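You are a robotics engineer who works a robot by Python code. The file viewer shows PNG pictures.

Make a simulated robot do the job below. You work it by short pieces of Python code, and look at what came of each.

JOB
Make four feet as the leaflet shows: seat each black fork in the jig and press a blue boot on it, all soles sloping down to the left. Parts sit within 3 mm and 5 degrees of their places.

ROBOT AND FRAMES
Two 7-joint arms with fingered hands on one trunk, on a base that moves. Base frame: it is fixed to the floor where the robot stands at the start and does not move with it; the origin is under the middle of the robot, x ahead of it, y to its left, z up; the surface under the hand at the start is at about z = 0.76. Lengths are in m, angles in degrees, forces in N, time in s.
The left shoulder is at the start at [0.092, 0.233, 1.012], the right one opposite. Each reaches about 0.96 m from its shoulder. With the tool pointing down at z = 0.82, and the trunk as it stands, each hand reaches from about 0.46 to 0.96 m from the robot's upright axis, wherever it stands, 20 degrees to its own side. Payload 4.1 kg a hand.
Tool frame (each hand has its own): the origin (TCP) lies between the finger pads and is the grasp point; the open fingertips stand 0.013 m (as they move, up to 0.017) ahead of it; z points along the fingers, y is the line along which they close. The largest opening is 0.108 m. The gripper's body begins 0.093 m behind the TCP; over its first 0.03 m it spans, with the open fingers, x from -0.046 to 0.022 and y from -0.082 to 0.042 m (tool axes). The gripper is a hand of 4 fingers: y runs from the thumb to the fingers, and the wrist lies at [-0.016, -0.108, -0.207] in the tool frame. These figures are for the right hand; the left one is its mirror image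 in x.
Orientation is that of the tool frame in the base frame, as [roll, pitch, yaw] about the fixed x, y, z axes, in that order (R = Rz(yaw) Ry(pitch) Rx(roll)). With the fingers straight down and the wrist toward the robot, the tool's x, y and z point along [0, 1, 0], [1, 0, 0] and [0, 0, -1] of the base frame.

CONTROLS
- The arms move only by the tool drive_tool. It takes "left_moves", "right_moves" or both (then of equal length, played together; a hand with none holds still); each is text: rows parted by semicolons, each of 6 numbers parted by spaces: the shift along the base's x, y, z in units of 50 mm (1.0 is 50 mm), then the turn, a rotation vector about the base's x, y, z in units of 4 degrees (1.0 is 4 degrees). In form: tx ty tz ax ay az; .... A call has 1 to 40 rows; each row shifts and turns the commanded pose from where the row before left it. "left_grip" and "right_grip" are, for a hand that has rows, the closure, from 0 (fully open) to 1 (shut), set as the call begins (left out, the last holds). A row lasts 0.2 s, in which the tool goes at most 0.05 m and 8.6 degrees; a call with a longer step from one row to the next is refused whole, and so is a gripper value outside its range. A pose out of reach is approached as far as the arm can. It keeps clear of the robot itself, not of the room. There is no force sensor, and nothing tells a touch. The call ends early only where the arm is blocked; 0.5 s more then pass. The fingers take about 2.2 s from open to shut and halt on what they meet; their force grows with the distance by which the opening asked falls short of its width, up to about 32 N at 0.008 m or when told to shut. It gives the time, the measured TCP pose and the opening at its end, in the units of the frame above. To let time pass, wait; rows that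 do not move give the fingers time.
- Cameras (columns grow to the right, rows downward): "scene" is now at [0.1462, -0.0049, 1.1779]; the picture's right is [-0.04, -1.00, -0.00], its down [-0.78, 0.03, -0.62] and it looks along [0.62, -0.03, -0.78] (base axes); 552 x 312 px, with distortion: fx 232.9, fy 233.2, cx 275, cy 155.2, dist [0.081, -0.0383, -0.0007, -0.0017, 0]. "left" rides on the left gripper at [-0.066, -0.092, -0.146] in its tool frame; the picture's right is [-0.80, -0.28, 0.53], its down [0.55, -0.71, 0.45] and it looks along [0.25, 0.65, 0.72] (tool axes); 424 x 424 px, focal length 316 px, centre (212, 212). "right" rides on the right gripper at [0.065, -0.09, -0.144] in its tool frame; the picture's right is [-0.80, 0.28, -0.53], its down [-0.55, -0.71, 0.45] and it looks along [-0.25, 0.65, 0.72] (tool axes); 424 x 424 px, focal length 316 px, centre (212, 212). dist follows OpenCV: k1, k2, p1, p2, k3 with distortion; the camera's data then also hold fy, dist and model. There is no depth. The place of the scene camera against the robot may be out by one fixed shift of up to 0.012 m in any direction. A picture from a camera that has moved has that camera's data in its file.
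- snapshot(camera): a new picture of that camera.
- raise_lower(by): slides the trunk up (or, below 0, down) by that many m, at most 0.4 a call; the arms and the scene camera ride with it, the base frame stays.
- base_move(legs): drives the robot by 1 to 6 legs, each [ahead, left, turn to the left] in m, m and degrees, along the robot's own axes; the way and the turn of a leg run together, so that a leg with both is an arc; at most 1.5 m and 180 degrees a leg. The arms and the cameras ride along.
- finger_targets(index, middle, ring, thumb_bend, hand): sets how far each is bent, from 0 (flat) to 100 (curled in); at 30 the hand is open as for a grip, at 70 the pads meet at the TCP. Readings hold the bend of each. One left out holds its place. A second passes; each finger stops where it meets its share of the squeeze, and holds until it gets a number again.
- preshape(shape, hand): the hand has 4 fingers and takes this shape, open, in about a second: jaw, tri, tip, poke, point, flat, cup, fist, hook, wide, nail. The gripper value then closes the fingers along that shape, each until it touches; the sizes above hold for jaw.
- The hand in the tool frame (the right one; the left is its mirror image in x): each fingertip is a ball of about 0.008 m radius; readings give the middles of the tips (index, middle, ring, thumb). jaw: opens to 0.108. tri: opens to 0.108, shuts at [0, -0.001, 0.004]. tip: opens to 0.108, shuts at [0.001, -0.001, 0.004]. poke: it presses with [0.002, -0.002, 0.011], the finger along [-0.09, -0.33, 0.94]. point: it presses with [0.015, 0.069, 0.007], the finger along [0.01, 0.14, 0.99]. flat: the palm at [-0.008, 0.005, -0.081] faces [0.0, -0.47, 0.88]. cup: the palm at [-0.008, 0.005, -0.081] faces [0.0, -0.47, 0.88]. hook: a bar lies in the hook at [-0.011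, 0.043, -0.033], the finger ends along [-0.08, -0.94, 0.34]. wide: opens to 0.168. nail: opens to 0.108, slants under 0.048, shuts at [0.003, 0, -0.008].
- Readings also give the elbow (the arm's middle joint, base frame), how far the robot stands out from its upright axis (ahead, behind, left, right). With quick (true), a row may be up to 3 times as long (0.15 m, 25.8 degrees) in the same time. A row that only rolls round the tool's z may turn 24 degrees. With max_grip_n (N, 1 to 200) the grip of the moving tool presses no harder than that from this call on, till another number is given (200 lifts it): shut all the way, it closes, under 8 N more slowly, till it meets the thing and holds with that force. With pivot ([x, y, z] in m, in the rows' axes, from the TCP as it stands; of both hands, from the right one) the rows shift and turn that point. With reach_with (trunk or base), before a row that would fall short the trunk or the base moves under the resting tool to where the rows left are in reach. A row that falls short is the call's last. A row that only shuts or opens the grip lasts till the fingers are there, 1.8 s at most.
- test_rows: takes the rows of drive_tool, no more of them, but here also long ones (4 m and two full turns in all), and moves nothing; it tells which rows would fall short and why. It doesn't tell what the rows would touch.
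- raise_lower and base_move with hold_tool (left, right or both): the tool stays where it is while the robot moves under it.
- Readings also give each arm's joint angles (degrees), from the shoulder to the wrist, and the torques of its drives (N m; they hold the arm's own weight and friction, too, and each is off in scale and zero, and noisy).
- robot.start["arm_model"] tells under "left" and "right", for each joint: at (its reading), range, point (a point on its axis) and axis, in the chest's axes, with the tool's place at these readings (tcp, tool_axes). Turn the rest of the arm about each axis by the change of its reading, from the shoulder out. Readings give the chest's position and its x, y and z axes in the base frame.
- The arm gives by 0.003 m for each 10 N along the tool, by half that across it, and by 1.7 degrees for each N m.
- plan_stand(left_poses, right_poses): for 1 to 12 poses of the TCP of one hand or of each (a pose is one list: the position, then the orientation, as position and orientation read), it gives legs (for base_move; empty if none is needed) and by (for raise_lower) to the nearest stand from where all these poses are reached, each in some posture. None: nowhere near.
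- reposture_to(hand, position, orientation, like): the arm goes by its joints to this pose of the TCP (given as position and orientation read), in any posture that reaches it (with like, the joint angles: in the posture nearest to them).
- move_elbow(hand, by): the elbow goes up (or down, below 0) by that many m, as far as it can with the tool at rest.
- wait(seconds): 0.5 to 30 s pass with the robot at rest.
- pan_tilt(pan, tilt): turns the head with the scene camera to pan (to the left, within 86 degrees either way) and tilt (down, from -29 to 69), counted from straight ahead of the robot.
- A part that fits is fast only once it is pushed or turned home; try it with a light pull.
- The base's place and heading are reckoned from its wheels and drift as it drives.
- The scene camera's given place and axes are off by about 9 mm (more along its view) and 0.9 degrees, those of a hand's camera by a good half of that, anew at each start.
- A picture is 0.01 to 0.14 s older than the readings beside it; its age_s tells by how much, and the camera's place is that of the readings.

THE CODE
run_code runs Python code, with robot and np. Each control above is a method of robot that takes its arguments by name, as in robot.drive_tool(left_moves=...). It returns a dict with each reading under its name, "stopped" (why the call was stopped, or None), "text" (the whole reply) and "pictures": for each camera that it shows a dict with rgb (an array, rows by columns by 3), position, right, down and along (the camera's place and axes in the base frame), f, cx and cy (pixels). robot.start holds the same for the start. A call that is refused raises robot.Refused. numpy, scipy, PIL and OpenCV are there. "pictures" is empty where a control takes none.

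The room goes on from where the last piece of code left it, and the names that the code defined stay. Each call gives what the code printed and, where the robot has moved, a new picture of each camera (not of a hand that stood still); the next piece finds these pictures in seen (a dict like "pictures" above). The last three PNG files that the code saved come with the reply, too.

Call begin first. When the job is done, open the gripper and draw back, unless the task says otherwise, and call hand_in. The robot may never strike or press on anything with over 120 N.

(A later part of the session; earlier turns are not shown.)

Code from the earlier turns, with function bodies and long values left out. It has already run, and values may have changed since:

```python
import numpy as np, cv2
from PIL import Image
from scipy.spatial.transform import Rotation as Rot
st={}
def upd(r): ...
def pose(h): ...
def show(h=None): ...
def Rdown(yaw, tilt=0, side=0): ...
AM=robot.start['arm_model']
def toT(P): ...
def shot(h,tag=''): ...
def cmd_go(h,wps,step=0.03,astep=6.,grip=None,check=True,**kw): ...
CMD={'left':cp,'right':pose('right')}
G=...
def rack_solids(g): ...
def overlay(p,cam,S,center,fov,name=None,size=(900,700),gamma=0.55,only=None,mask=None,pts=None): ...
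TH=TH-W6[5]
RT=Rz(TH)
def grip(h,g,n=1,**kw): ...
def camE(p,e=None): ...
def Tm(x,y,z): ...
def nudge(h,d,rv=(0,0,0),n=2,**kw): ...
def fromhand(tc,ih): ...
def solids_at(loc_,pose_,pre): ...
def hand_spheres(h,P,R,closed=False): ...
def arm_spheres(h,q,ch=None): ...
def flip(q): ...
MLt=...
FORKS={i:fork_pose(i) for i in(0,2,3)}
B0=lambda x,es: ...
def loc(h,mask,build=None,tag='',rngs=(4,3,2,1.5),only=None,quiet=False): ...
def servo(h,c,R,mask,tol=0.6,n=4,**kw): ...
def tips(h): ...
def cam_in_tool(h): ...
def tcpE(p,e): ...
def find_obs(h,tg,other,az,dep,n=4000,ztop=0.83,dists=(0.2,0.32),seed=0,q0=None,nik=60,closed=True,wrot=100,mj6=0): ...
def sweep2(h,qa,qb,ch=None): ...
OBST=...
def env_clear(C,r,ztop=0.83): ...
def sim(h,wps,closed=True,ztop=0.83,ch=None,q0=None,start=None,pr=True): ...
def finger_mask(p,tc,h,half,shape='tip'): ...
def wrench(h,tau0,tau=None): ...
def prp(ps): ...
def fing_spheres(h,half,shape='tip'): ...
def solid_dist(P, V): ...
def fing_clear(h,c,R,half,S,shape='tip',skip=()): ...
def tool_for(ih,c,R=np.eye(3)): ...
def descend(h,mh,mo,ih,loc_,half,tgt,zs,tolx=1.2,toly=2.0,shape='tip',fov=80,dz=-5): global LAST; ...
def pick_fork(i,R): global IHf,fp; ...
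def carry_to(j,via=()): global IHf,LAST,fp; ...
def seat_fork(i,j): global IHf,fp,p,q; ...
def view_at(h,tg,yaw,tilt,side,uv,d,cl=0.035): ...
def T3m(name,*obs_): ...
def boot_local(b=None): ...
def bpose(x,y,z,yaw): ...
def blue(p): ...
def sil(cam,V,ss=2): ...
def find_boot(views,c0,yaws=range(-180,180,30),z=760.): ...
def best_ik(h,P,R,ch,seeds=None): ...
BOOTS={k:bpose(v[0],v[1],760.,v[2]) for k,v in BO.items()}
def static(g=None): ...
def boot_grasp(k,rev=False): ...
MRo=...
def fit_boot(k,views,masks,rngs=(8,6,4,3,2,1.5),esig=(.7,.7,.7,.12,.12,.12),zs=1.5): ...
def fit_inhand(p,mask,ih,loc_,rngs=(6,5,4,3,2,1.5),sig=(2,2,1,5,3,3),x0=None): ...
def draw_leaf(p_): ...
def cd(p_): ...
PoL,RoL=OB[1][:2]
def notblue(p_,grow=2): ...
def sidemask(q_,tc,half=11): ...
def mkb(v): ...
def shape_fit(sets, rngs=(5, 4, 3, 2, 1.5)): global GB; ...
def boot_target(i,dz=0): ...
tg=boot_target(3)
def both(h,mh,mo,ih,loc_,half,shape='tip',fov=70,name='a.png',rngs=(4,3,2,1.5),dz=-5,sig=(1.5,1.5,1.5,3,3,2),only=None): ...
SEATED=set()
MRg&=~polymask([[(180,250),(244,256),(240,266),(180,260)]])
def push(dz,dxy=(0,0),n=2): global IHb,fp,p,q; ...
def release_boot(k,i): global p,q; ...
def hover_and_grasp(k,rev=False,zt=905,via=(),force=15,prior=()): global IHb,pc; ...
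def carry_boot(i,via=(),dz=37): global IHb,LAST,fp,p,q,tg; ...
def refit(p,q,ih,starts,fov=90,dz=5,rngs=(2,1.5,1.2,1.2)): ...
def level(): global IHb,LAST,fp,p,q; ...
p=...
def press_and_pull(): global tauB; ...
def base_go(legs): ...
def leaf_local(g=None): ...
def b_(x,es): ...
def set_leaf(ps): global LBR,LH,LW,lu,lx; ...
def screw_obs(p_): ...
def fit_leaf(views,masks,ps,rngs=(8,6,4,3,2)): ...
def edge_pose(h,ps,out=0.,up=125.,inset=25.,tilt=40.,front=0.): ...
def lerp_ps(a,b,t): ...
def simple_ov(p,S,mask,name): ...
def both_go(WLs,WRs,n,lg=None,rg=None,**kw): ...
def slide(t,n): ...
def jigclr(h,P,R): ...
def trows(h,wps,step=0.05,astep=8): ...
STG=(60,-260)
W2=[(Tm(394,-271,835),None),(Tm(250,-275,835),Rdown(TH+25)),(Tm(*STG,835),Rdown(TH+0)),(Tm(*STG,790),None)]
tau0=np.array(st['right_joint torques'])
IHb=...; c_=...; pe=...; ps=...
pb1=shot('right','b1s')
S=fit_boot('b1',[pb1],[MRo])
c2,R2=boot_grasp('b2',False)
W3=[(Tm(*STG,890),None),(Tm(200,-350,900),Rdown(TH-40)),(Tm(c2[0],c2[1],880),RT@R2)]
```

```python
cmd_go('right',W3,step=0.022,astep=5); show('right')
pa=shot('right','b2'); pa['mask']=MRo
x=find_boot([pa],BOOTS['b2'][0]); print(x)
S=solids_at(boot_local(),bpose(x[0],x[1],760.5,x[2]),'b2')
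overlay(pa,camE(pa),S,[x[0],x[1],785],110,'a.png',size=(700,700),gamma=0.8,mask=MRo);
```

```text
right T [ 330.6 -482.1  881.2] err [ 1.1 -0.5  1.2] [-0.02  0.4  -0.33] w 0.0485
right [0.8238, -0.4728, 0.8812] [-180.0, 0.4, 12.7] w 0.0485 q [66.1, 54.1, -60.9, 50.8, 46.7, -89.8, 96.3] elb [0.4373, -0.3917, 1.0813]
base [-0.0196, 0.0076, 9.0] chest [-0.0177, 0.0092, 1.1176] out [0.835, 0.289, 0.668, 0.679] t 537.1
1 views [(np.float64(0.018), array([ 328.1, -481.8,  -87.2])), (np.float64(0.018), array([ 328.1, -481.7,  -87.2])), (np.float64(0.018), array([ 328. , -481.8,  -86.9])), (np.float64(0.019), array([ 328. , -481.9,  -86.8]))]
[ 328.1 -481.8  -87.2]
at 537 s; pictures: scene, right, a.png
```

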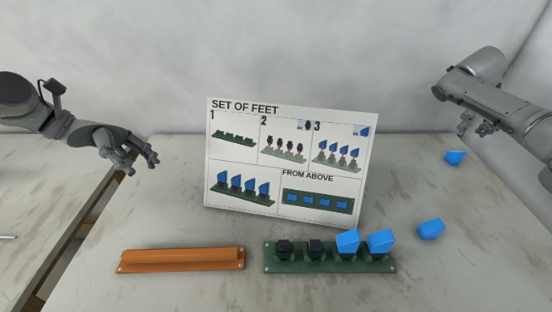

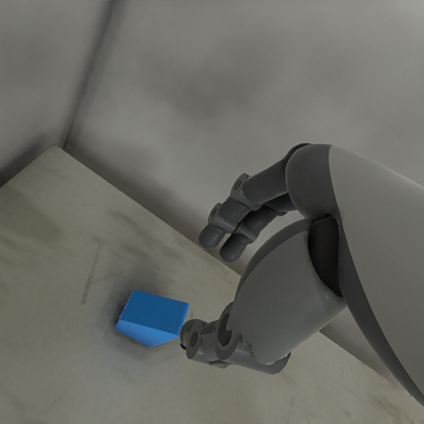

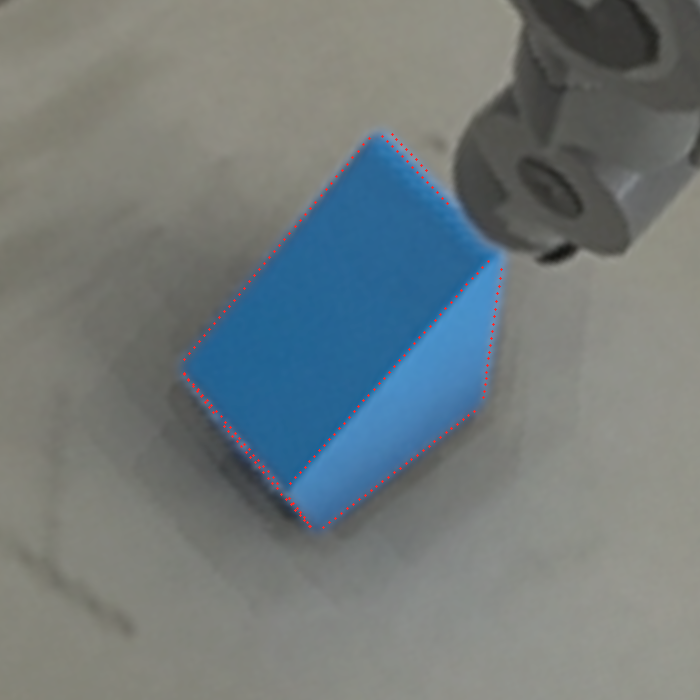

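```python
BOOTS['b2']=bpose(x[0],x[1],760.5,x[2])
hover_and_grasp('b2',rev=False,zt=880); show()
```

```text
right T [ 331.  -482.6  881.1] err [ 1.4 -0.4  1.1] [-0.31  0.19 -0.23] w 0.0485
right [0.8243, -0.4732, 0.8811] [179.7, 0.2, 12.8] w 0.0485 q [66.1, 54.1, -60.9, 50.9, 46.5, -89.6, 96.4] elb [0.438, -0.3918, 1.0811]
base [-0.0196, 0.0076, 9.0] chest [-0.018, 0.0089, 1.1176] out [0.834, 0.289, 0.668, 0.68] t 537.6
1 views [(np.float64(0.018), array([ 327.9, -480.5,  -86.6]))]
moved [-0.2  1.3  0.6]
fit n 148 med 0.07 x [0.83 0.58 0.84 0.18] sd [0.8  0.84 1.13 0.61] 
  e [[-0.01 -0.   -0.18 -0.01 -0.   -0.  ]]
pose [ 328.7 -479.9  761.3] [  0.    0.  -86.4]
right T [ 327.  -481.6  839.8] err [-3.3 -1.3  1.8] [-0.29 -0.12 -0.11] w 0.0485
fit n 308 med 0.09 x [-0.47  0.22 -0.4  -0.01] sd [0.56 0.6  0.83 0.41] 
  e [[-0.35  0.31 -0.27  0.    0.01 -0.  ]
 [ 0.36 -0.31  0.17 -0.   -0.02  0.  ]]
pose [ 328.3 -479.7  760.9] [  0.    0.  -86.4]
fit n 413 med 0.10 x [-0.2   0.23 -0.03  0.12] sd [0.46 0.52 0.76 0.36] 
  e [[-0.53  0.53 -0.3   0.01  0.02  0.  ]
 [ 0.19 -0.08  0.13  0.   -0.02  0.01]
 [ 0.34 -0.45  0.08  0.   -0.01 -0.01]]
pose [ 328.1 -479.5  760.9] [  0.    0.  -86.3]
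off [ 1.3 -0.9  0.4]
   w 0.0225 [63.0, 63.0, 100.0, 61.0] [[8.8, 16.2, 4.5], [-9.5, 17.6, 3.1], [-1.3, -21.1, 2.9]]
in hand [-3.1 -1.  24.8] rot [-0.4 -3.3  1.6] d [ 1.   0.4  0.  -0.7 -3.4  1.6] sd [0.3 0.5 0.9 0.5 0.7 0.7]
   w 0.0214 [63.0, 63.0, 100.0, 61.0] [[8.8, 16.2, 4.5], [-9.5, 16.9, 3.7], [-1.3, -21.1, 2.9]]
in hand [-3.3 -1.7 24.6] rot [-0.  -4.   2.6] d [ 0.1 -0.4 -0.1  0.4 -0.7  1. ] sd [0.3 0.5 0.8 0.5 0.7 0.7]
left [0.4753, 0.3914, 0.9313] [-138.4, 41.3, 119.9] w 0.0513 q [56.4, 86.6, -58.8, 109.6, 124.9, -53.0, 42.6] elb [0.1088, 0.6289, 1.1639]
right [0.8223, -0.4724, 0.7993] [179.7, -0.1, 13.8] w 0.0214 q [60.1, 49.4, -61.1, 45.9, 43.5, -81.5, 98.4] elb [0.4364, -0.3757, 1.041]
base [-0.0196, 0.0076, 9.0] chest [-0.017, 0.009, 1.1258] out [0.83, 0.289, 0.668, 0.669] t 544.2
at 544 s; pictures: scene, right, a.png
```

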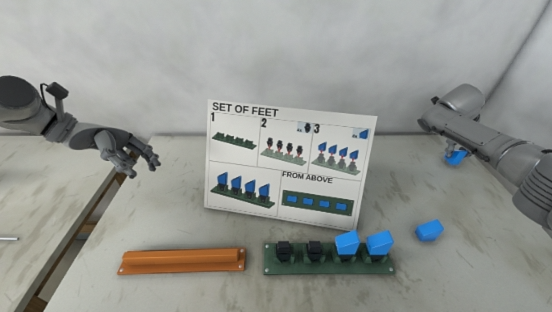

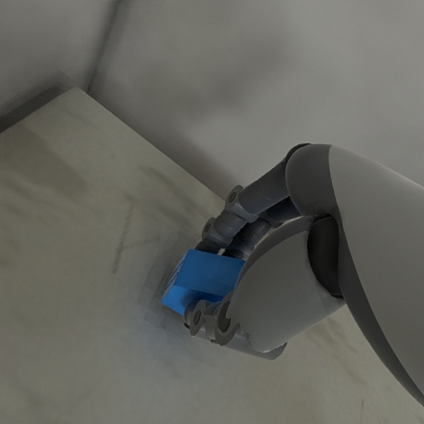

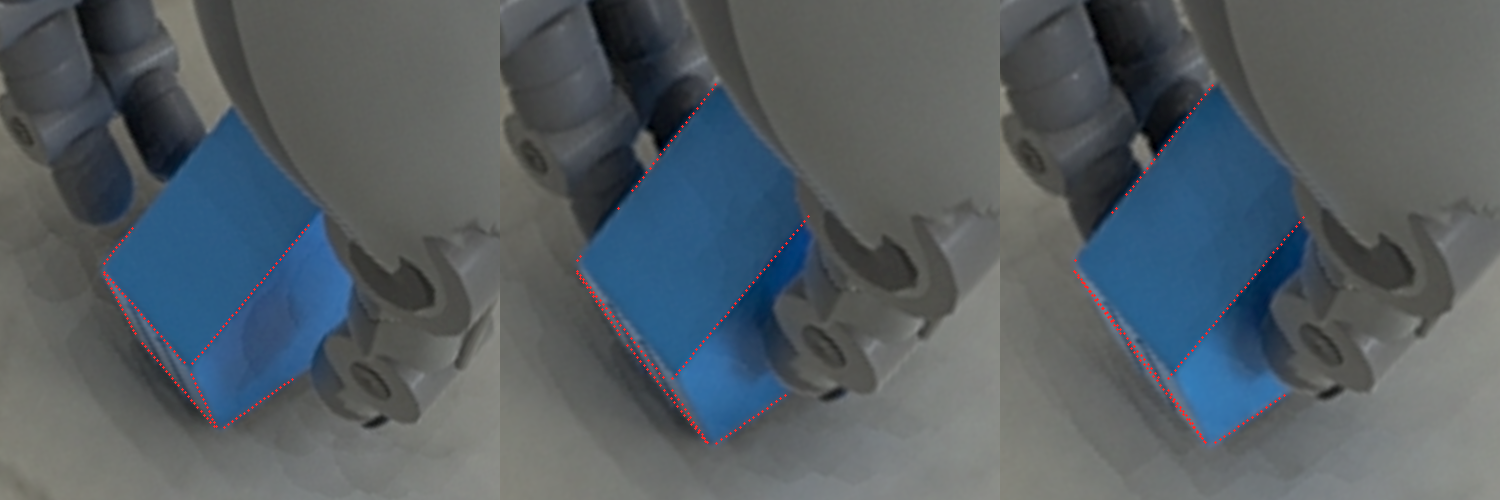

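```python
W4=[(Tm(328,-480,850),None),(Tm(250,-370,870),Rdown(TH-45)),(Tm(200,-300,895),Rdown(TH))]
sim('right',W4,ztop=0.866)
cmd_go('right',W4,step=0.018,astep=4); tips('right'); show()
pe=shot('right','b2'); IHb,c_=fit_inhand(pe,MRg,IHb,boot_local()); Image.fromarray(c_).save('a.png')
# swept clearance of both arms on the planned way back
for h in('left','right'):
    P,R=pose(h); C,r=hand_spheres(h,P,R,False); A,ra=arm_spheres(h,np.array(st[h+'_joint angles']),None)
    print(h,[round(min(env_clear(C-d*RT[:,0],r,0.866),env_clear(A-d*RT[:,0],ra,0.866)),3) for d in(0,.04,.08,.12,.17)])
```

```text
seg hand clr 0.055 arm clr 0.178 err 0.0000 j6 -86..-86 [ 63.  52. -60.  49.  44. -86.  97.]
  seg hand clr 0.080 arm clr 0.115 err 0.0000 j6 -89..-84 [ 41.  68. -42. 101.  40. -84.  82.]
  seg hand clr 0.101 arm clr 0.080 err 0.0000 j6 -79..-61 [ 33.  80. -37. 116.  56. -61.  47.]
right T [ 196.9 -301.   898.5] err [-3.1 -1.   3.5] [ 0.4   0.2  -0.33] w 0.0215
   w 0.0215 [63.0, 63.0, 100.0, 61.0] [[8.8, 16.2, 4.5], [-9.5, 16.9, 3.7], [-1.3, -21.1, 2.9]]
left [0.4753, 0.3913, 0.9312] [-138.4, 41.3, 119.9] w 0.0513 q [56.2, 86.3, -58.9, 109.4, 124.7, -53.0, 42.5] elb [0.1149, 0.6297, 1.1649]
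right [0.6601, -0.3183, 0.8985] [-179.8, -0.4, 99.9] w 0.0215 q [43.0, 86.7, -51.9, 117.7, 57.2, -53.2, 53.3] elb [0.2799, -0.5539, 1.1378]
base [-0.0196, 0.0076, 9.0] chest [-0.0185, 0.0088, 1.1277] out [0.682, 0.289, 0.667, 0.677] t 549.9
in hand [-2.6 -1.1 24.7] rot [-1.1 -4.   1.7] d [ 0.8  0.   0.  -1.  -0.1 -1. ] sd [0.3 0.5 0.8 0.5 0.6 0.6]
left [np.float64(0.093), np.float64(0.087), np.float64(0.076), np.float64(0.037), np.float64(0.004)]
right [np.float64(0.076), np.float64(0.076), np.float64(0.071), np.float64(0.076), np.float64(0.071)]
at 550 s; pictures: scene, right, a.png
```

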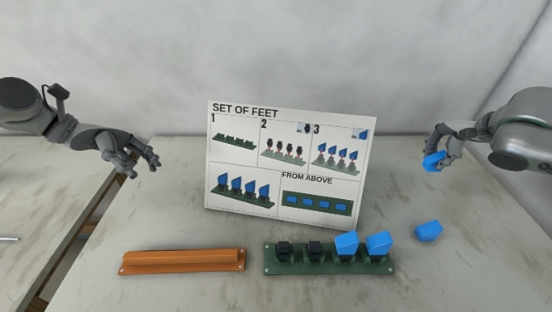

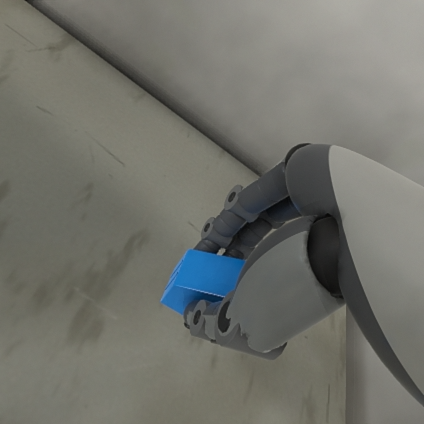

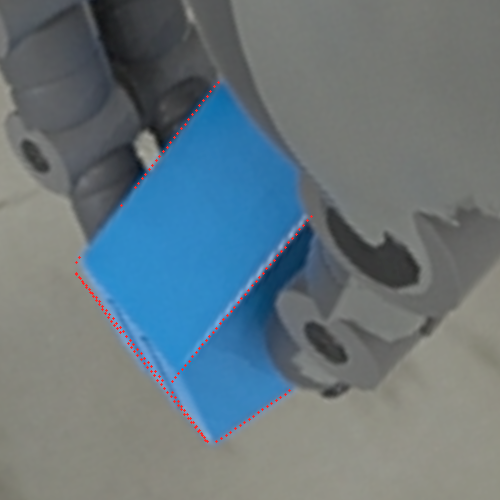

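```python
upd(robot.preshape(shape='tip',hand='left')); grip('left',0.85); tips('left')
nudge('left',[0,0,20],n=3)
for h in('left','right'):
    P,R=pose(h); C,r=hand_spheres(h,P,R,True); A,ra=arm_spheres(h,np.array(st[h+'_joint angles']),None)
    print(h,[round(min(env_clear(C-d*RT[:,0],r,0.866),env_clear(A-d*RT[:,0],ra,0.866)),3) for d in(0,.04,.08,.12,.17)])
print(max(v[:,2].max() for v in rack_solids(G).values())); tips('right'); show()
```

```text
w 0.0147 [64.0, 93.0, 95.0, 65.0] [[-1.5, 14.8, 3.8], [10.2, -4.1, -49.3], [0.1, -16.4, 2.5]]
left [np.float64(0.115), np.float64(0.098), np.float64(0.065), np.float64(0.041), np.float64(0.038)]
right [np.float64(0.075), np.float64(0.075), np.float64(0.074), np.float64(0.071), np.float64(0.067)]
801.7492688384644
   w 0.0215 [63.0, 63.0, 100.0, 60.0] [[8.8, 16.2, 4.5], [-9.5, 16.9, 3.7], [-1.3, -21.1, 2.9]]
left [0.4743, 0.3905, 0.9494] [-138.5, 41.2, 119.9] w 0.0145 q [58.6, 87.7, -57.9, 109.8, 126.2, -55.2, 44.0] elb [0.1066, 0.6269, 1.1692]
right [0.6602, -0.3184, 0.8984] [-179.7, -0.4, 99.7] w 0.0215 q [43.8, 87.2, -51.5, 117.9, 58.6, -53.9, 52.9] elb [0.2772, -0.5551, 1.1351]
base [-0.0196, 0.0076, 9.0] chest [-0.0171, 0.0079, 1.1189] out [0.682, 0.289, 0.668, 0.677] t 554.4
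at 554 s; pictures: scene, left
```

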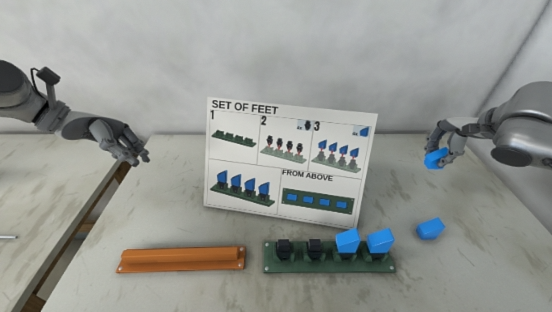

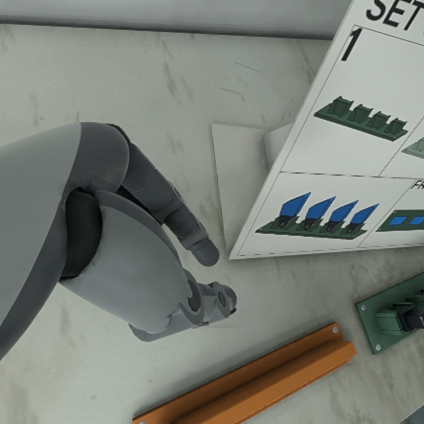

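```python
base_go([[-0.167,0,0]]); tips('right')
print(np.round(toT(PoL)*1000,1) if np.abs(PoL).max()<5 else PoL, np.round(Rot.from_matrix(RT.T@RoL).as_euler('xyz',degrees=True),1), np.round(Rot.from_matrix(RoL).as_euler('xyz',degrees=True),1))
```

```text
left [0.3107, 0.3637, 0.9508] [-138.3, 41.3, 120.2] w 0.0145 q [58.6, 87.6, -57.9, 109.7, 126.2, -55.3, 44.0] elb [-0.0551, 0.6022, 1.1693]
right [0.4973, -0.3447, 0.8978] [-179.7, -0.4, 99.9] w 0.0215 q [43.9, 87.2, -51.5, 117.8, 58.6, -53.9, 52.8] elb [0.1154, -0.5805, 1.1355]
base [-0.187, -0.0264, 9.1] chest [-0.1831, -0.0185, 1.118] out [0.683, 0.289, 0.667, 0.677] t 556.5
left [3.9 5.  1.5]
right [1.2 4.9 2.8]
base T [-0.5849  0.1367  0.    ]
   w 0.0215 [63.0, 63.0, 100.0, 60.0] [[8.8, 16.2, 4.5], [-9.5, 16.9, 3.7], [-1.3, -21.1, 2.9]]
[ 73.6  -2.4 874.1] [148.8 -12.2  15.1] [148.8 -12.2  25.3]
at 556 s; pictures: scene, right, left
```

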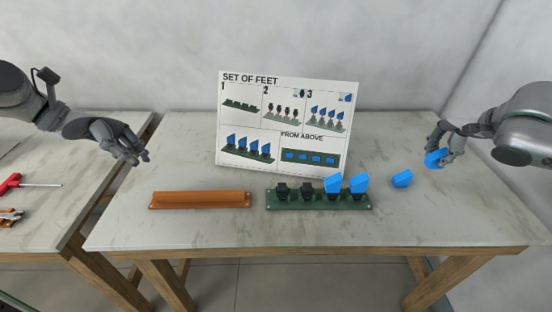

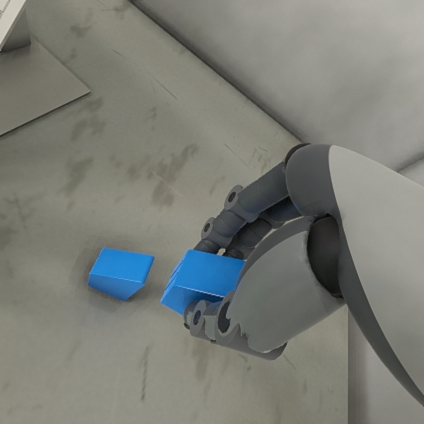

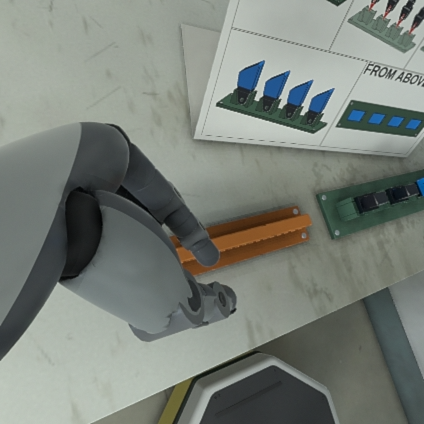

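```python
for h in CMD: CMD[h]=pose(h)
Po1=PoL+RT@[0,0.140,0]
WO=[(Tm(20,320,940),RoL),(Po1+RT@[-0.02,0.06,0.04],RoL),(Po1,RoL)]
sim('left',WO,ztop=0.825)
cmd_go('left',WO[:2],step=0.02,astep=5); show('left')
q=loc('left',MLt,build=lambda x,es:static(),rngs=(8,6,4,3,2,1.5),only=lambda k:k[0]!='b' or k in SEATED)
Image.fromarray(simple_ov(q,static(),MLt,'')).save('a.png')
```

```text
seg hand clr 0.083 arm clr 0.178 err 0.0000 j6 -52..-31 [ 42.  73. -38. 118. 117. -33. -49.]
  seg hand clr 0.067 arm clr 0.146 err 0.0000 j6 -30..-25 [ 54.  59. -55. 116.  88. -25. -25.]
  seg hand clr 0.048 arm clr 0.106 err 0.0000 j6 -23..-21 [ 56.  49. -62. 109.  77. -21. -18.]
left T [ 52.7 197.6 912.7] err [-0.9  0.1 -1.4] [ 0.07 -0.06 -0.11] w 0.0145
left [0.4296, 0.1468, 0.9127] [148.9, -12.3, 25.2] w 0.0145 q [52.9, 58.9, -54.4, 116.9, 86.8, -25.3, -24.3] elb [0.0666, 0.5417, 1.0355]
base [-0.1869, -0.0264, 9.1] chest [-0.1827, -0.0191, 1.1186] out [0.682, 0.289, 0.584, 0.678] t 562.9
left seen at [ 54.1 196.4 912.3] vs cmd [ 0.5 -1.2 -1.8] [-0.04  0.12 -0.38] e [ 0.  -2.4  1.4 -0.   0.  -0.2]
at 563 s; pictures: scene, left, a.png
```

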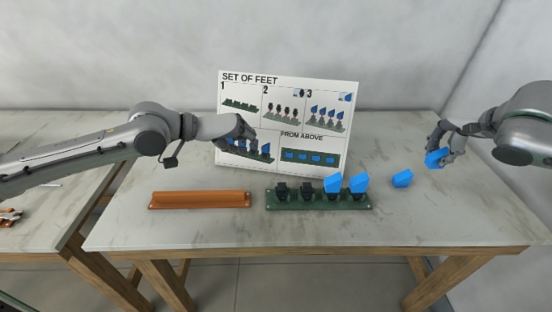

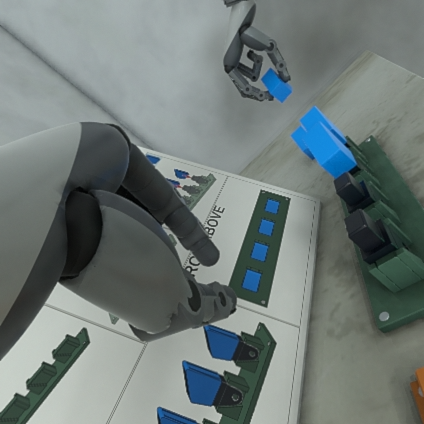

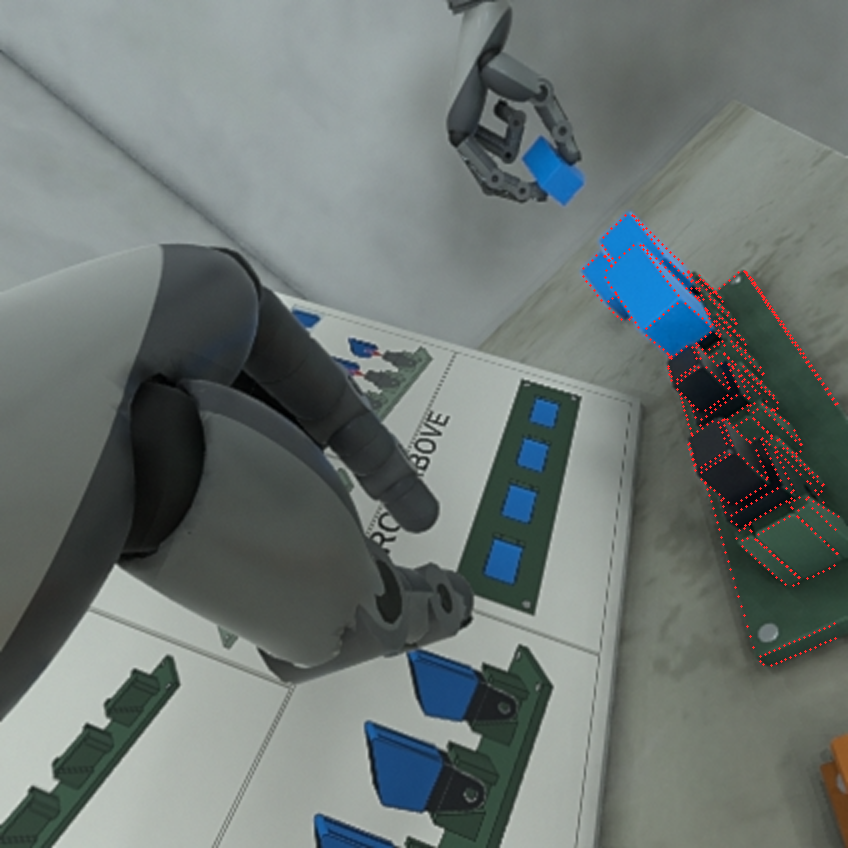

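```python
cmd_go('left',WO[2:],step=0.015,astep=5)
print(np.round(FORKS[0][0],1),np.round(FORKS[1][0],1),boot_target(0))
carry_boot(0); show()
```

```text
left T [ 73.6 135.6 871.9] err [ 0.  -1.9 -2.2] [ 0.07 -0.06 -0.11] w 0.0145
[ -0.2  36.4 800. ] [ -0.1 106.  799.7] [ -0.1559  36.8773 809.0944]
right T [  0.4  37.9 921.6] err [-0.6 -1.5  1.6] [ 0.1  -0.3  -0.13] w 0.0226
   w 0.0226 [64.0, 64.0, 100.0, 59.0] [[9.5, 16.1, 4.2], [-8.1, 16.0, 4.3], [-0.6, -21.8, 2.4]]
right T [ -1.5  39.5 871.5] err [-2.4  0.1  0.7] [ 0.2  -0.3  -0.13] w 0.0226
fit n 2510 med 0.17 x [-0.71 -0.34  0.1   1.3   0.45 -1.44] sd [0.21 0.24 0.42 0.31 0.55 0.42] 
  e [[-0.94 -1.28  0.57  0.11  0.06 -0.17]
 [ 0.26 -1.68  1.29 -0.02 -0.03 -0.15]]
part at [ -2.8  35.7 846.3] rot [-1.4  0.8  0.5] in hand [-2.3 -2.2 24.8]
tcp [ -0.5  37.9 871.1] cmd [  1.   39.4 870.8]
target [ -0.1559  36.8773 809.0944]
left [0.4607, 0.0913, 0.8731] [148.8, -12.3, 25.2] w 0.0145 q [52.9, 48.2, -57.9, 109.9, 75.5, -24.7, -19.4] elb [0.1024, 0.4958, 0.9935]
right [0.4044, -0.0184, 0.8715] [179.7, -0.2, 100.1] w 0.0226 q [60.5, 47.2, -66.7, 129.4, 36.3, -93.3, 87.7] elb [0.2751, -0.3924, 1.0272]
base [-0.1869, -0.0264, 9.1] chest [-0.1821, -0.018, 1.1195] out [0.693, 0.289, 0.534, 0.509] t 571.3
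at 571 s; pictures: scene, right, left, a.png
```

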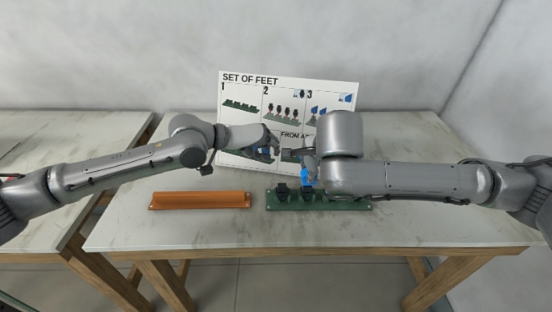

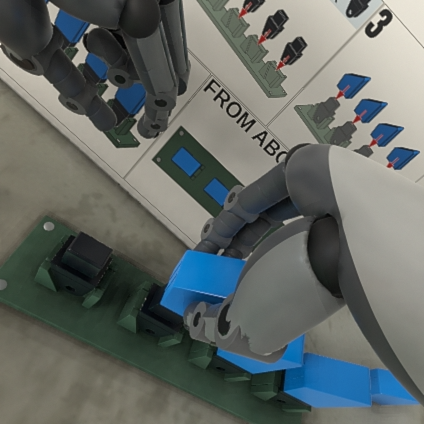

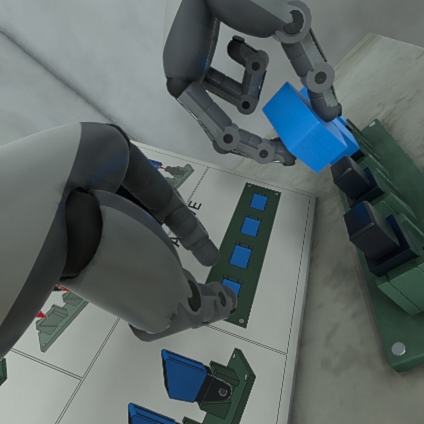

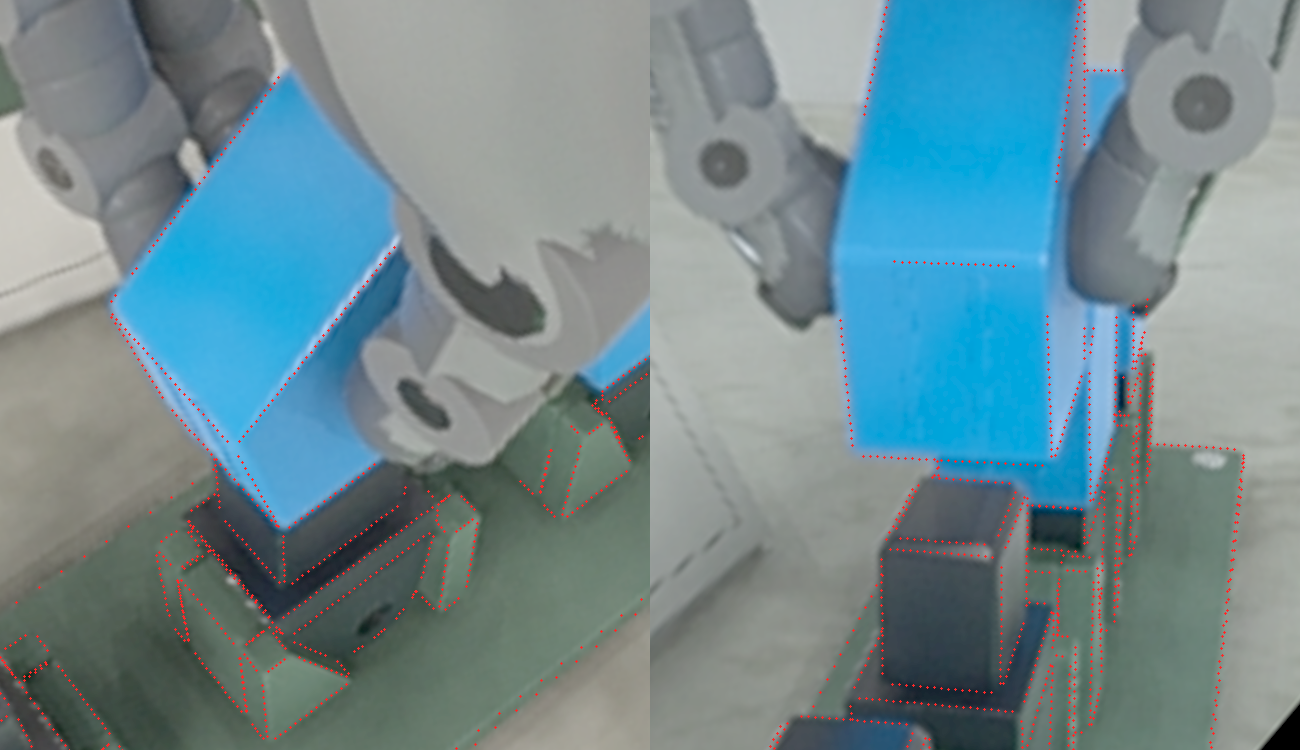

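```python
IHb,fp=refit(p,q,IHb,[(0,0,0,0,0,0),(0,0,-1,0,0,0),(0,1,-1,0,2,0),(1,0,-1,0,-2,0)])
p['c'],p['R']=tcpE(p,p['e']); level(); print(np.round(tg,1))
```

```text
fit n 2474 med 0.17 x [ 0.04 -0.04 -0.18 -0.05 -0.1  -0.09] sd [0.22 0.25 0.42 0.33 0.57 0.44] 
  e [[-0.9  -1.19  0.6   0.08  0.08 -0.17]
 [ 0.1  -0.86  1.45  0.01  0.01 -0.1 ]]
part at [ -2.7  35.8 846.5] rot [-1.5  0.8  0.6] in hand [-2.3 -2.2 24.6]
   score 13.91
fit n 2473 med 0.17 x [-0.47  0.16  0.96  0.29  1.35 -0.47] sd [0.2  0.24 0.4  0.32 0.51 0.43] 
  e [[-0.9  -1.19  0.43  0.06  0.05 -0.19]
 [ 0.1  -0.74  1.55  0.01  0.05 -0.08]]
part at [ -2.7  35.8 846.2] rot [-0.1  1.   1. ] in hand [-2.2 -2.1 24.8]
   score 14.1
fit n 2467 med 0.17 x [-0.58 -0.51  1.17  1.39 -0.5   0.38] sd [0.19 0.24 0.4  0.35 0.51 0.47] 
  e [[-1.07 -1.22  0.55  0.09 -0.04 -0.18]
 [ 0.18 -0.62  1.46  0.    0.12 -0.07]]
part at [ -3.   35.8 846.1] rot [0.1 2.1 0.1] in hand [-2.2 -2.3 25. ]
   score 13.78
fit n 2463 med 0.17 x [-0.59 -0.25  0.51 -0.29  1.07  0.11] sd [0.22 0.25 0.42 0.33 0.59 0.45] 
  e [[-0.86 -1.16  0.62  0.06  0.12 -0.17]
 [ 0.1  -0.97  1.39  0.01 -0.02 -0.1 ]]
part at [ -2.8  35.8 846.9] rot [-2.4  0.6  0.4] in hand [-2.3 -2.3 24.3]
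   score 13.63
pose [ -2.7  35.8 846.2] [-0.1  1.   1. ]
fit n 2374 med 0.17 x [ 0.07  0.08  0.36 -0.31  1.16 -0.52] sd [0.2  0.23 0.4  0.32 0.49 0.44] 
  e [[-0.36 -1.28  0.57  0.02  0.   -0.11]
 [ 0.1  -0.66  1.13 -0.07  0.04 -0.09]]
part at [  0.7  37.4 837.5] rot [0.5 0.2 1. ] in hand [-1.7 -1.9 25.2]
tcp [  2.4  39.3 862.7] cmd [  2.7  40.4 862.6]
[ -0.2  36.9 809.1]
at 572 s; pictures: scene, right, a.png
```

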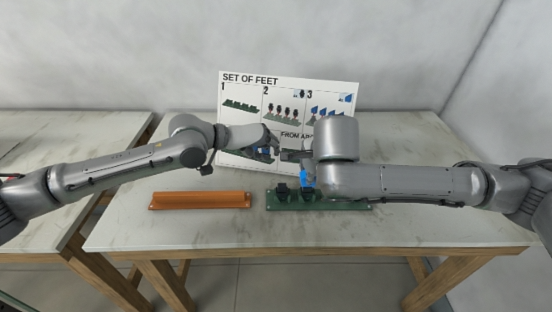

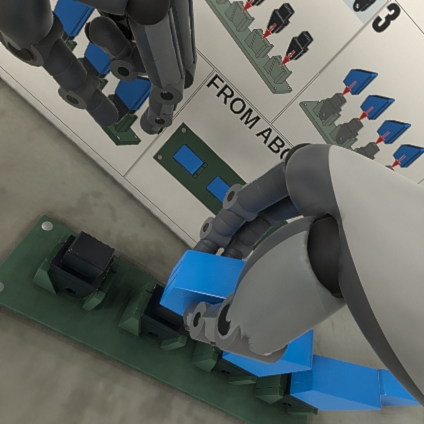

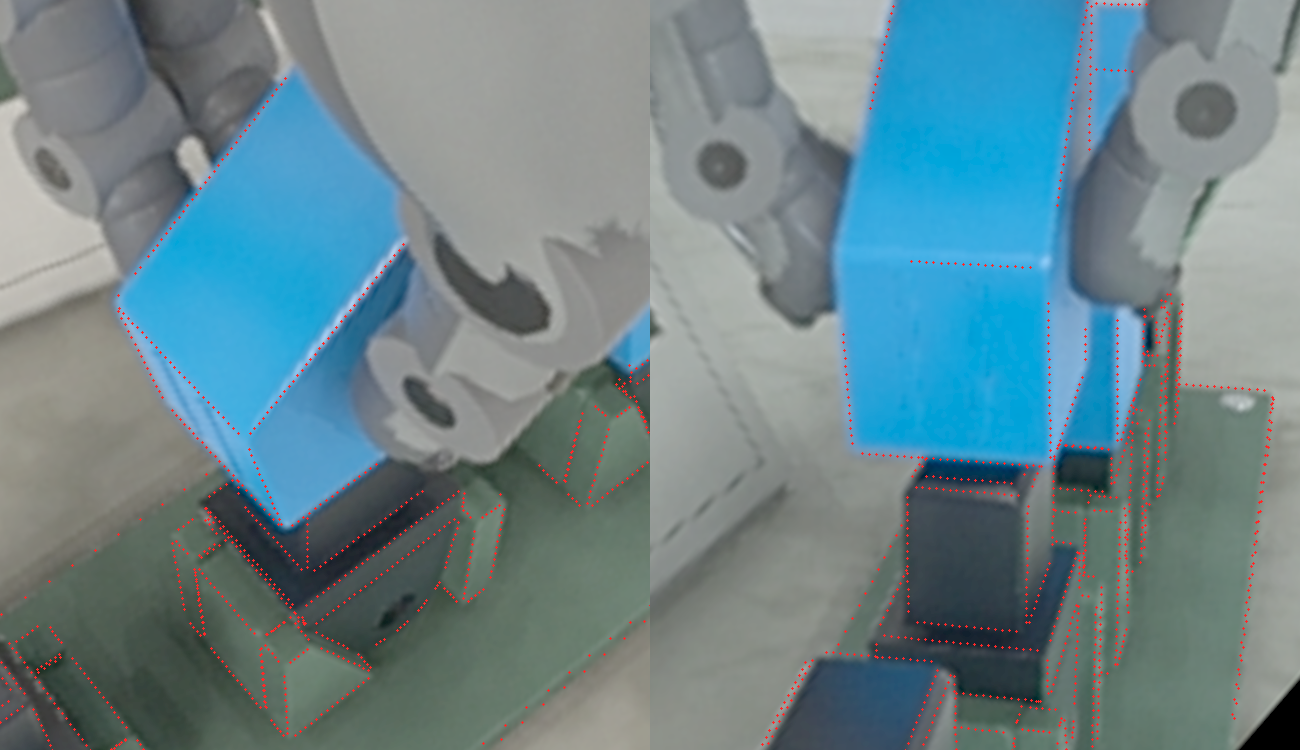

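```python
IHb,fp,p,q=descend('right',MRg,MLt,IHb,boot_local(),11,tg[:2],[833,829,824,818,812],tolx=1.5,toly=1.6,shape='tri',fov=90,dz=5)
```

```text
fit n 2483 med 0.18 x [ 0.01 -0.01  0.    0.05  0.02 -0.  ] sd [0.19 0.22 0.38 0.32 0.5  0.43] 
  e [[-0.89 -0.98 -0.04  0.07  0.02 -0.04]
 [ 0.24 -1.15  1.39  0.02  0.04 -0.09]]
part at [ -0.3  36.8 833.8] rot [0.6 0.3 1. ] in hand [-1.6 -1.9 25.2]
tcp [  1.4  38.6 859.1] cmd [  2.1  40.  858.2]
  F [-0.2 -0.3  0.1]
fit n 2400 med 0.18 x [ 0.06  0.01  0.1  -0.04 -0.32  0.23] sd [0.2  0.22 0.37 0.32 0.5  0.43] 
  e [[-0.83 -2.06 -0.26  0.01  0.08 -0.13]
 [ 0.25 -1.07  1.44  0.03  0.07 -0.06]]
part at [ -0.5  37.2 828.3] rot [0.2 0.3 0.8] in hand [-1.7 -1.9 25.3]
tcp [  1.3  39.1 853.6] cmd [  2.2  40.  853.3]
  F [-0.4  0.   0.2]
fit n 2378 med 0.18 x [ 0.16 -0.17 -0.36 -0.12 -0.    0.07] sd [0.2  0.22 0.38 0.32 0.53 0.44] 
  e [[-1.01 -1.03  0.24  0.07  0.06 -0.2 ]
 [ 0.29 -1.06  1.23  0.03  0.09 -0.09]]
part at [ -0.5  36.  824.7] rot [0.2 0.2 0.7] in hand [-1.5 -2.  25. ]
tcp [  1.5  37.7 849.6] cmd [  2.5  39.8 849. ]
  F [-0.2 -0.   0.3]
fit n 2291 med 0.18 x [ 0.03 -0.01 -0.03  0.14 -0.22  0.02] sd [0.21 0.22 0.38 0.33 0.55 0.44] 
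  e [[-0.69 -1.31  0.    0.07 -0.02 -0.19]
 [ 0.27 -1.17  1.34  0.08  0.03 -0.1 ]]
part at [  0.4  36.8 818.3] rot [0.  0.3 0.7] in hand [-1.6 -2.1 24.9]
tcp [  2.3  38.6 843.3] cmd [  2.7  40.4 842.3]
  F [ 0.2 -0.  -0.6]
fit n 2170 med 0.19 x [ 0.05  0.11  0.22 -0.24 -0.51  0.15] sd [0.22 0.21 0.38 0.34 0.56 0.43] 
  e [[-0.33 -2.03  0.01  0.1   0.01 -0.2 ]
 [ 0.28 -1.17  1.27  0.09  0.07 -0.07]]
part at [ -0.7  37.3 810.8] rot [-0.4  0.   0.5] in hand [-1.8 -1.9 25.1]
tcp [  1.   39.3 835.9] cmd [  2.3  40.4 836. ]
  F [ 0.4  0.6 -0.1]
at 577 s; pictures: scene, right, a.png
```

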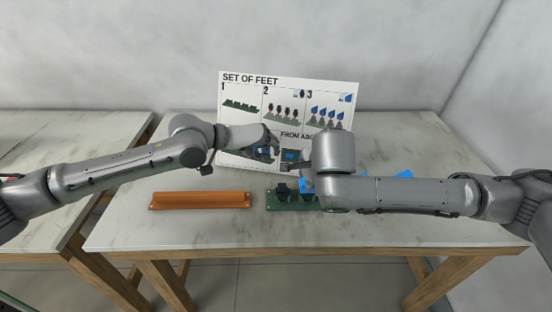

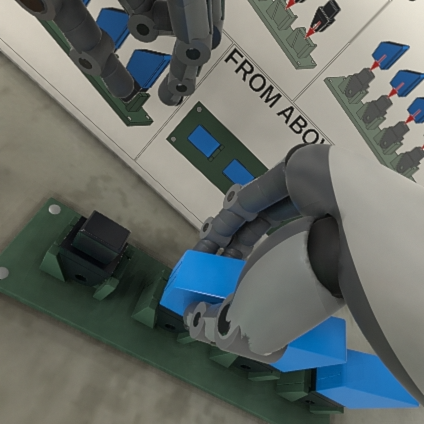

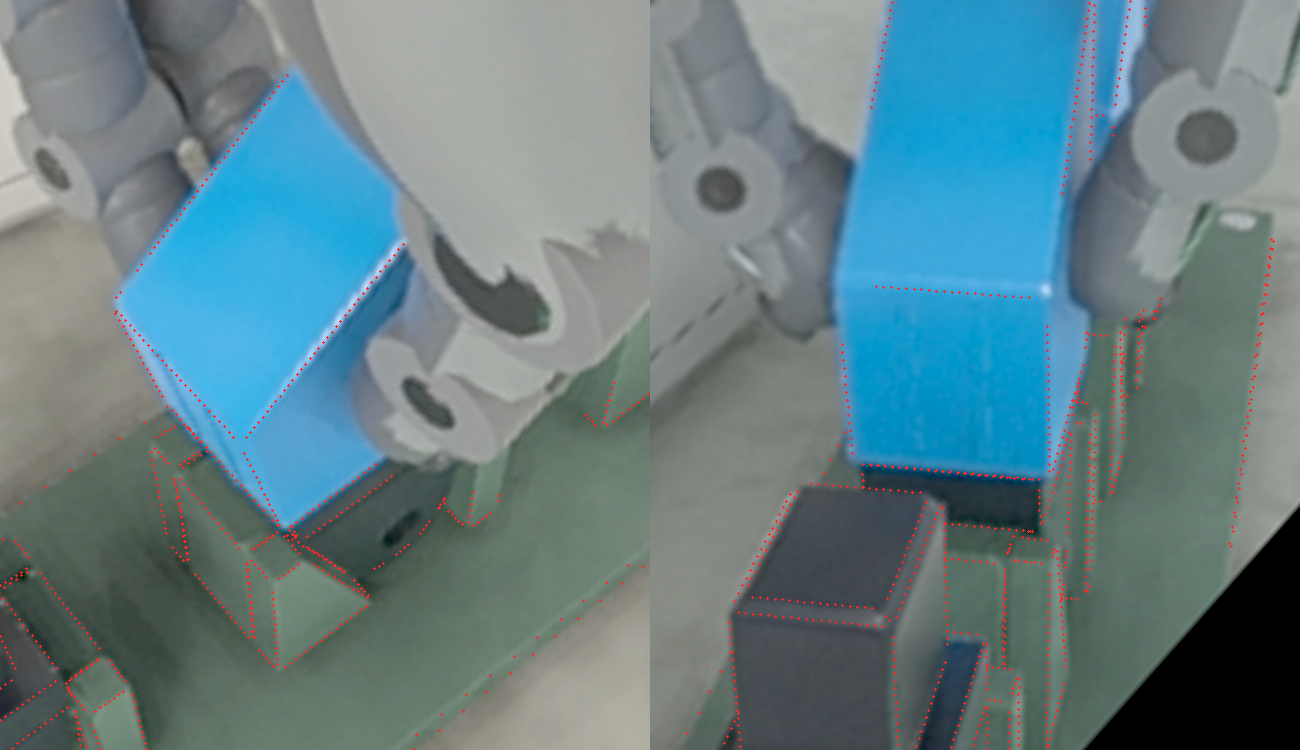

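```python
press_and_pull()
```

```text
w 0.0214 [64.0, 64.0, 100.0, 59.0] [[10.3, 15.9, 3.7], [-10.1, 15.7, 3.7], [-0.8, -21.0, 3.4]]
fit n 2177 med 0.20 x [ 0.33  0.07 -0.15 -0.16 -1.05 -0.01] sd [0.22 0.22 0.38 0.33 0.55 0.42] 
  e [[-1.07 -1.32  0.26  0.14  0.05 -0.16]
 [ 0.24 -1.09  1.32  0.07  0.05 -0.07]]
part at [  0.   36.9 809.9] rot [-1.6 -0.1  0.5] in hand [-1.9 -1.8 25. ]
tcp [  1.6  39.  834.9] cmd [  2.7  40.1 834.2]
  F [-1.1 -0.4  0.6] w 0.0211
fit n 2126 med 0.20 x [ 0.02  0.16  0.11  0.23 -0.04  0.1 ] sd [0.22 0.22 0.39 0.34 0.55 0.43] 
  e [[-0.87 -1.81  0.03  0.09  0.03 -0.12]
 [ 0.25 -0.91  1.01 -0.04  0.06 -0.12]]
part at [ -0.1  37.1 809.1] rot [-1.5  0.1  0.4] in hand [-1.9 -1.7 25.1]
tcp [  1.5  39.1 834.1] cmd [  2.7  40.1 831.2]
  F [-0.1 -0.2 -3.7] w 0.0204
fit n 2088 med 0.20 x [-0.05  0.03 -0.48 -0.06  0.45 -0.07] sd [0.21 0.22 0.39 0.34 0.55 0.44] 
  e [[-0.23 -1.9   0.53  0.13  0.02 -0.2 ]
 [-0.26 -1.13  0.69 -0.01  0.03 -0.1 ]]
part at [ -0.   37.1 809. ] rot [-1.  -0.   0.5] in hand [-1.8 -1.6 24.6]
tcp [  1.4  39.  833.6] cmd [  2.7  40.1 828.2]
  F [  0.5  -1.2 -10.1] w 0.0204
fit n 2075 med 0.20 x [-0.12  0.01 -0.07  0.24 -0.4   0.11] sd [0.21 0.22 0.39 0.33 0.53 0.43] 
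  e [[-0.33 -1.95  0.58  0.14  0.01 -0.19]
 [-0.14 -1.13  0.56 -0.04 -0.   -0.14]]
part at [  0.1  37.1 808.7] rot [-1.4  0.2  0.3] in hand [-2.  -1.7 24.5]
tcp [  1.6  39.3 833.2] cmd [  2.7  40.1 825.2]
  F [  0.9   0.4 -13.9] w 0.0205
fit n 2010 med 0.21 x [ 0.1  -0.4  -1.15  0.2  -0.08  0.81] sd [0.22 0.23 0.41 0.35 0.54 0.47] 
  e [[-1.42 -1.25 -0.38  0.06  0.05  0.31]
 [-0.21 -0.96  0.74 -0.04  0.08 -0.08]]
part at [  0.5  37.4 809.1] rot [-1.5  0.2  0.1] in hand [-2.  -2.3 23.3]
tcp [  2.5  39.4 832.5] cmd [  2.7  40.1 822.2]
  F [  3.   -0.1 -21.2] w 0.0213
fit n 2160 med 0.19 x [ 0.    0.27  1.35 -0.24  0.28  0.06] sd [0.21 0.21 0.39 0.33 0.56 0.41] 
  e [[-0.37 -1.38 -0.69  0.17  0.03 -0.19]
 [ 1.16 -0.31  1.66  0.1  -0.   -0.15]]
part at [  0.1  36.7 809.6] rot [-1.3  0.3 -0.5] in hand [-1.8 -1.9 24.7]
tcp [  1.9  38.7 834.3] cmd [  2.7  40.1 833.2]
  F [-0.6 -1.3 -0.6] w 0.0204
fit n 2191 med 0.20 x [-0.53  0.03  0.27 -0.06  0.74  0.85] sd [0.22 0.22 0.39 0.33 0.56 0.43] 
  e [[-0.97 -1.76  0.35  0.06  0.05 -0.21]
 [ 1.07 -0.25  1.62  0.07  0.01 -0.14]]
part at [ -0.1  36.2 814.3] rot [-0.6  0.2 -1.3] in hand [-2.  -1.9 25. ]
tcp [  1.6  38.4 839.3] cmd [  2.7  40.1 838.2]
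  F [ 0.1 -0.9 -0.9] w 0.0204
at 585 s; pictures: scene, right, a.png, b.png
```

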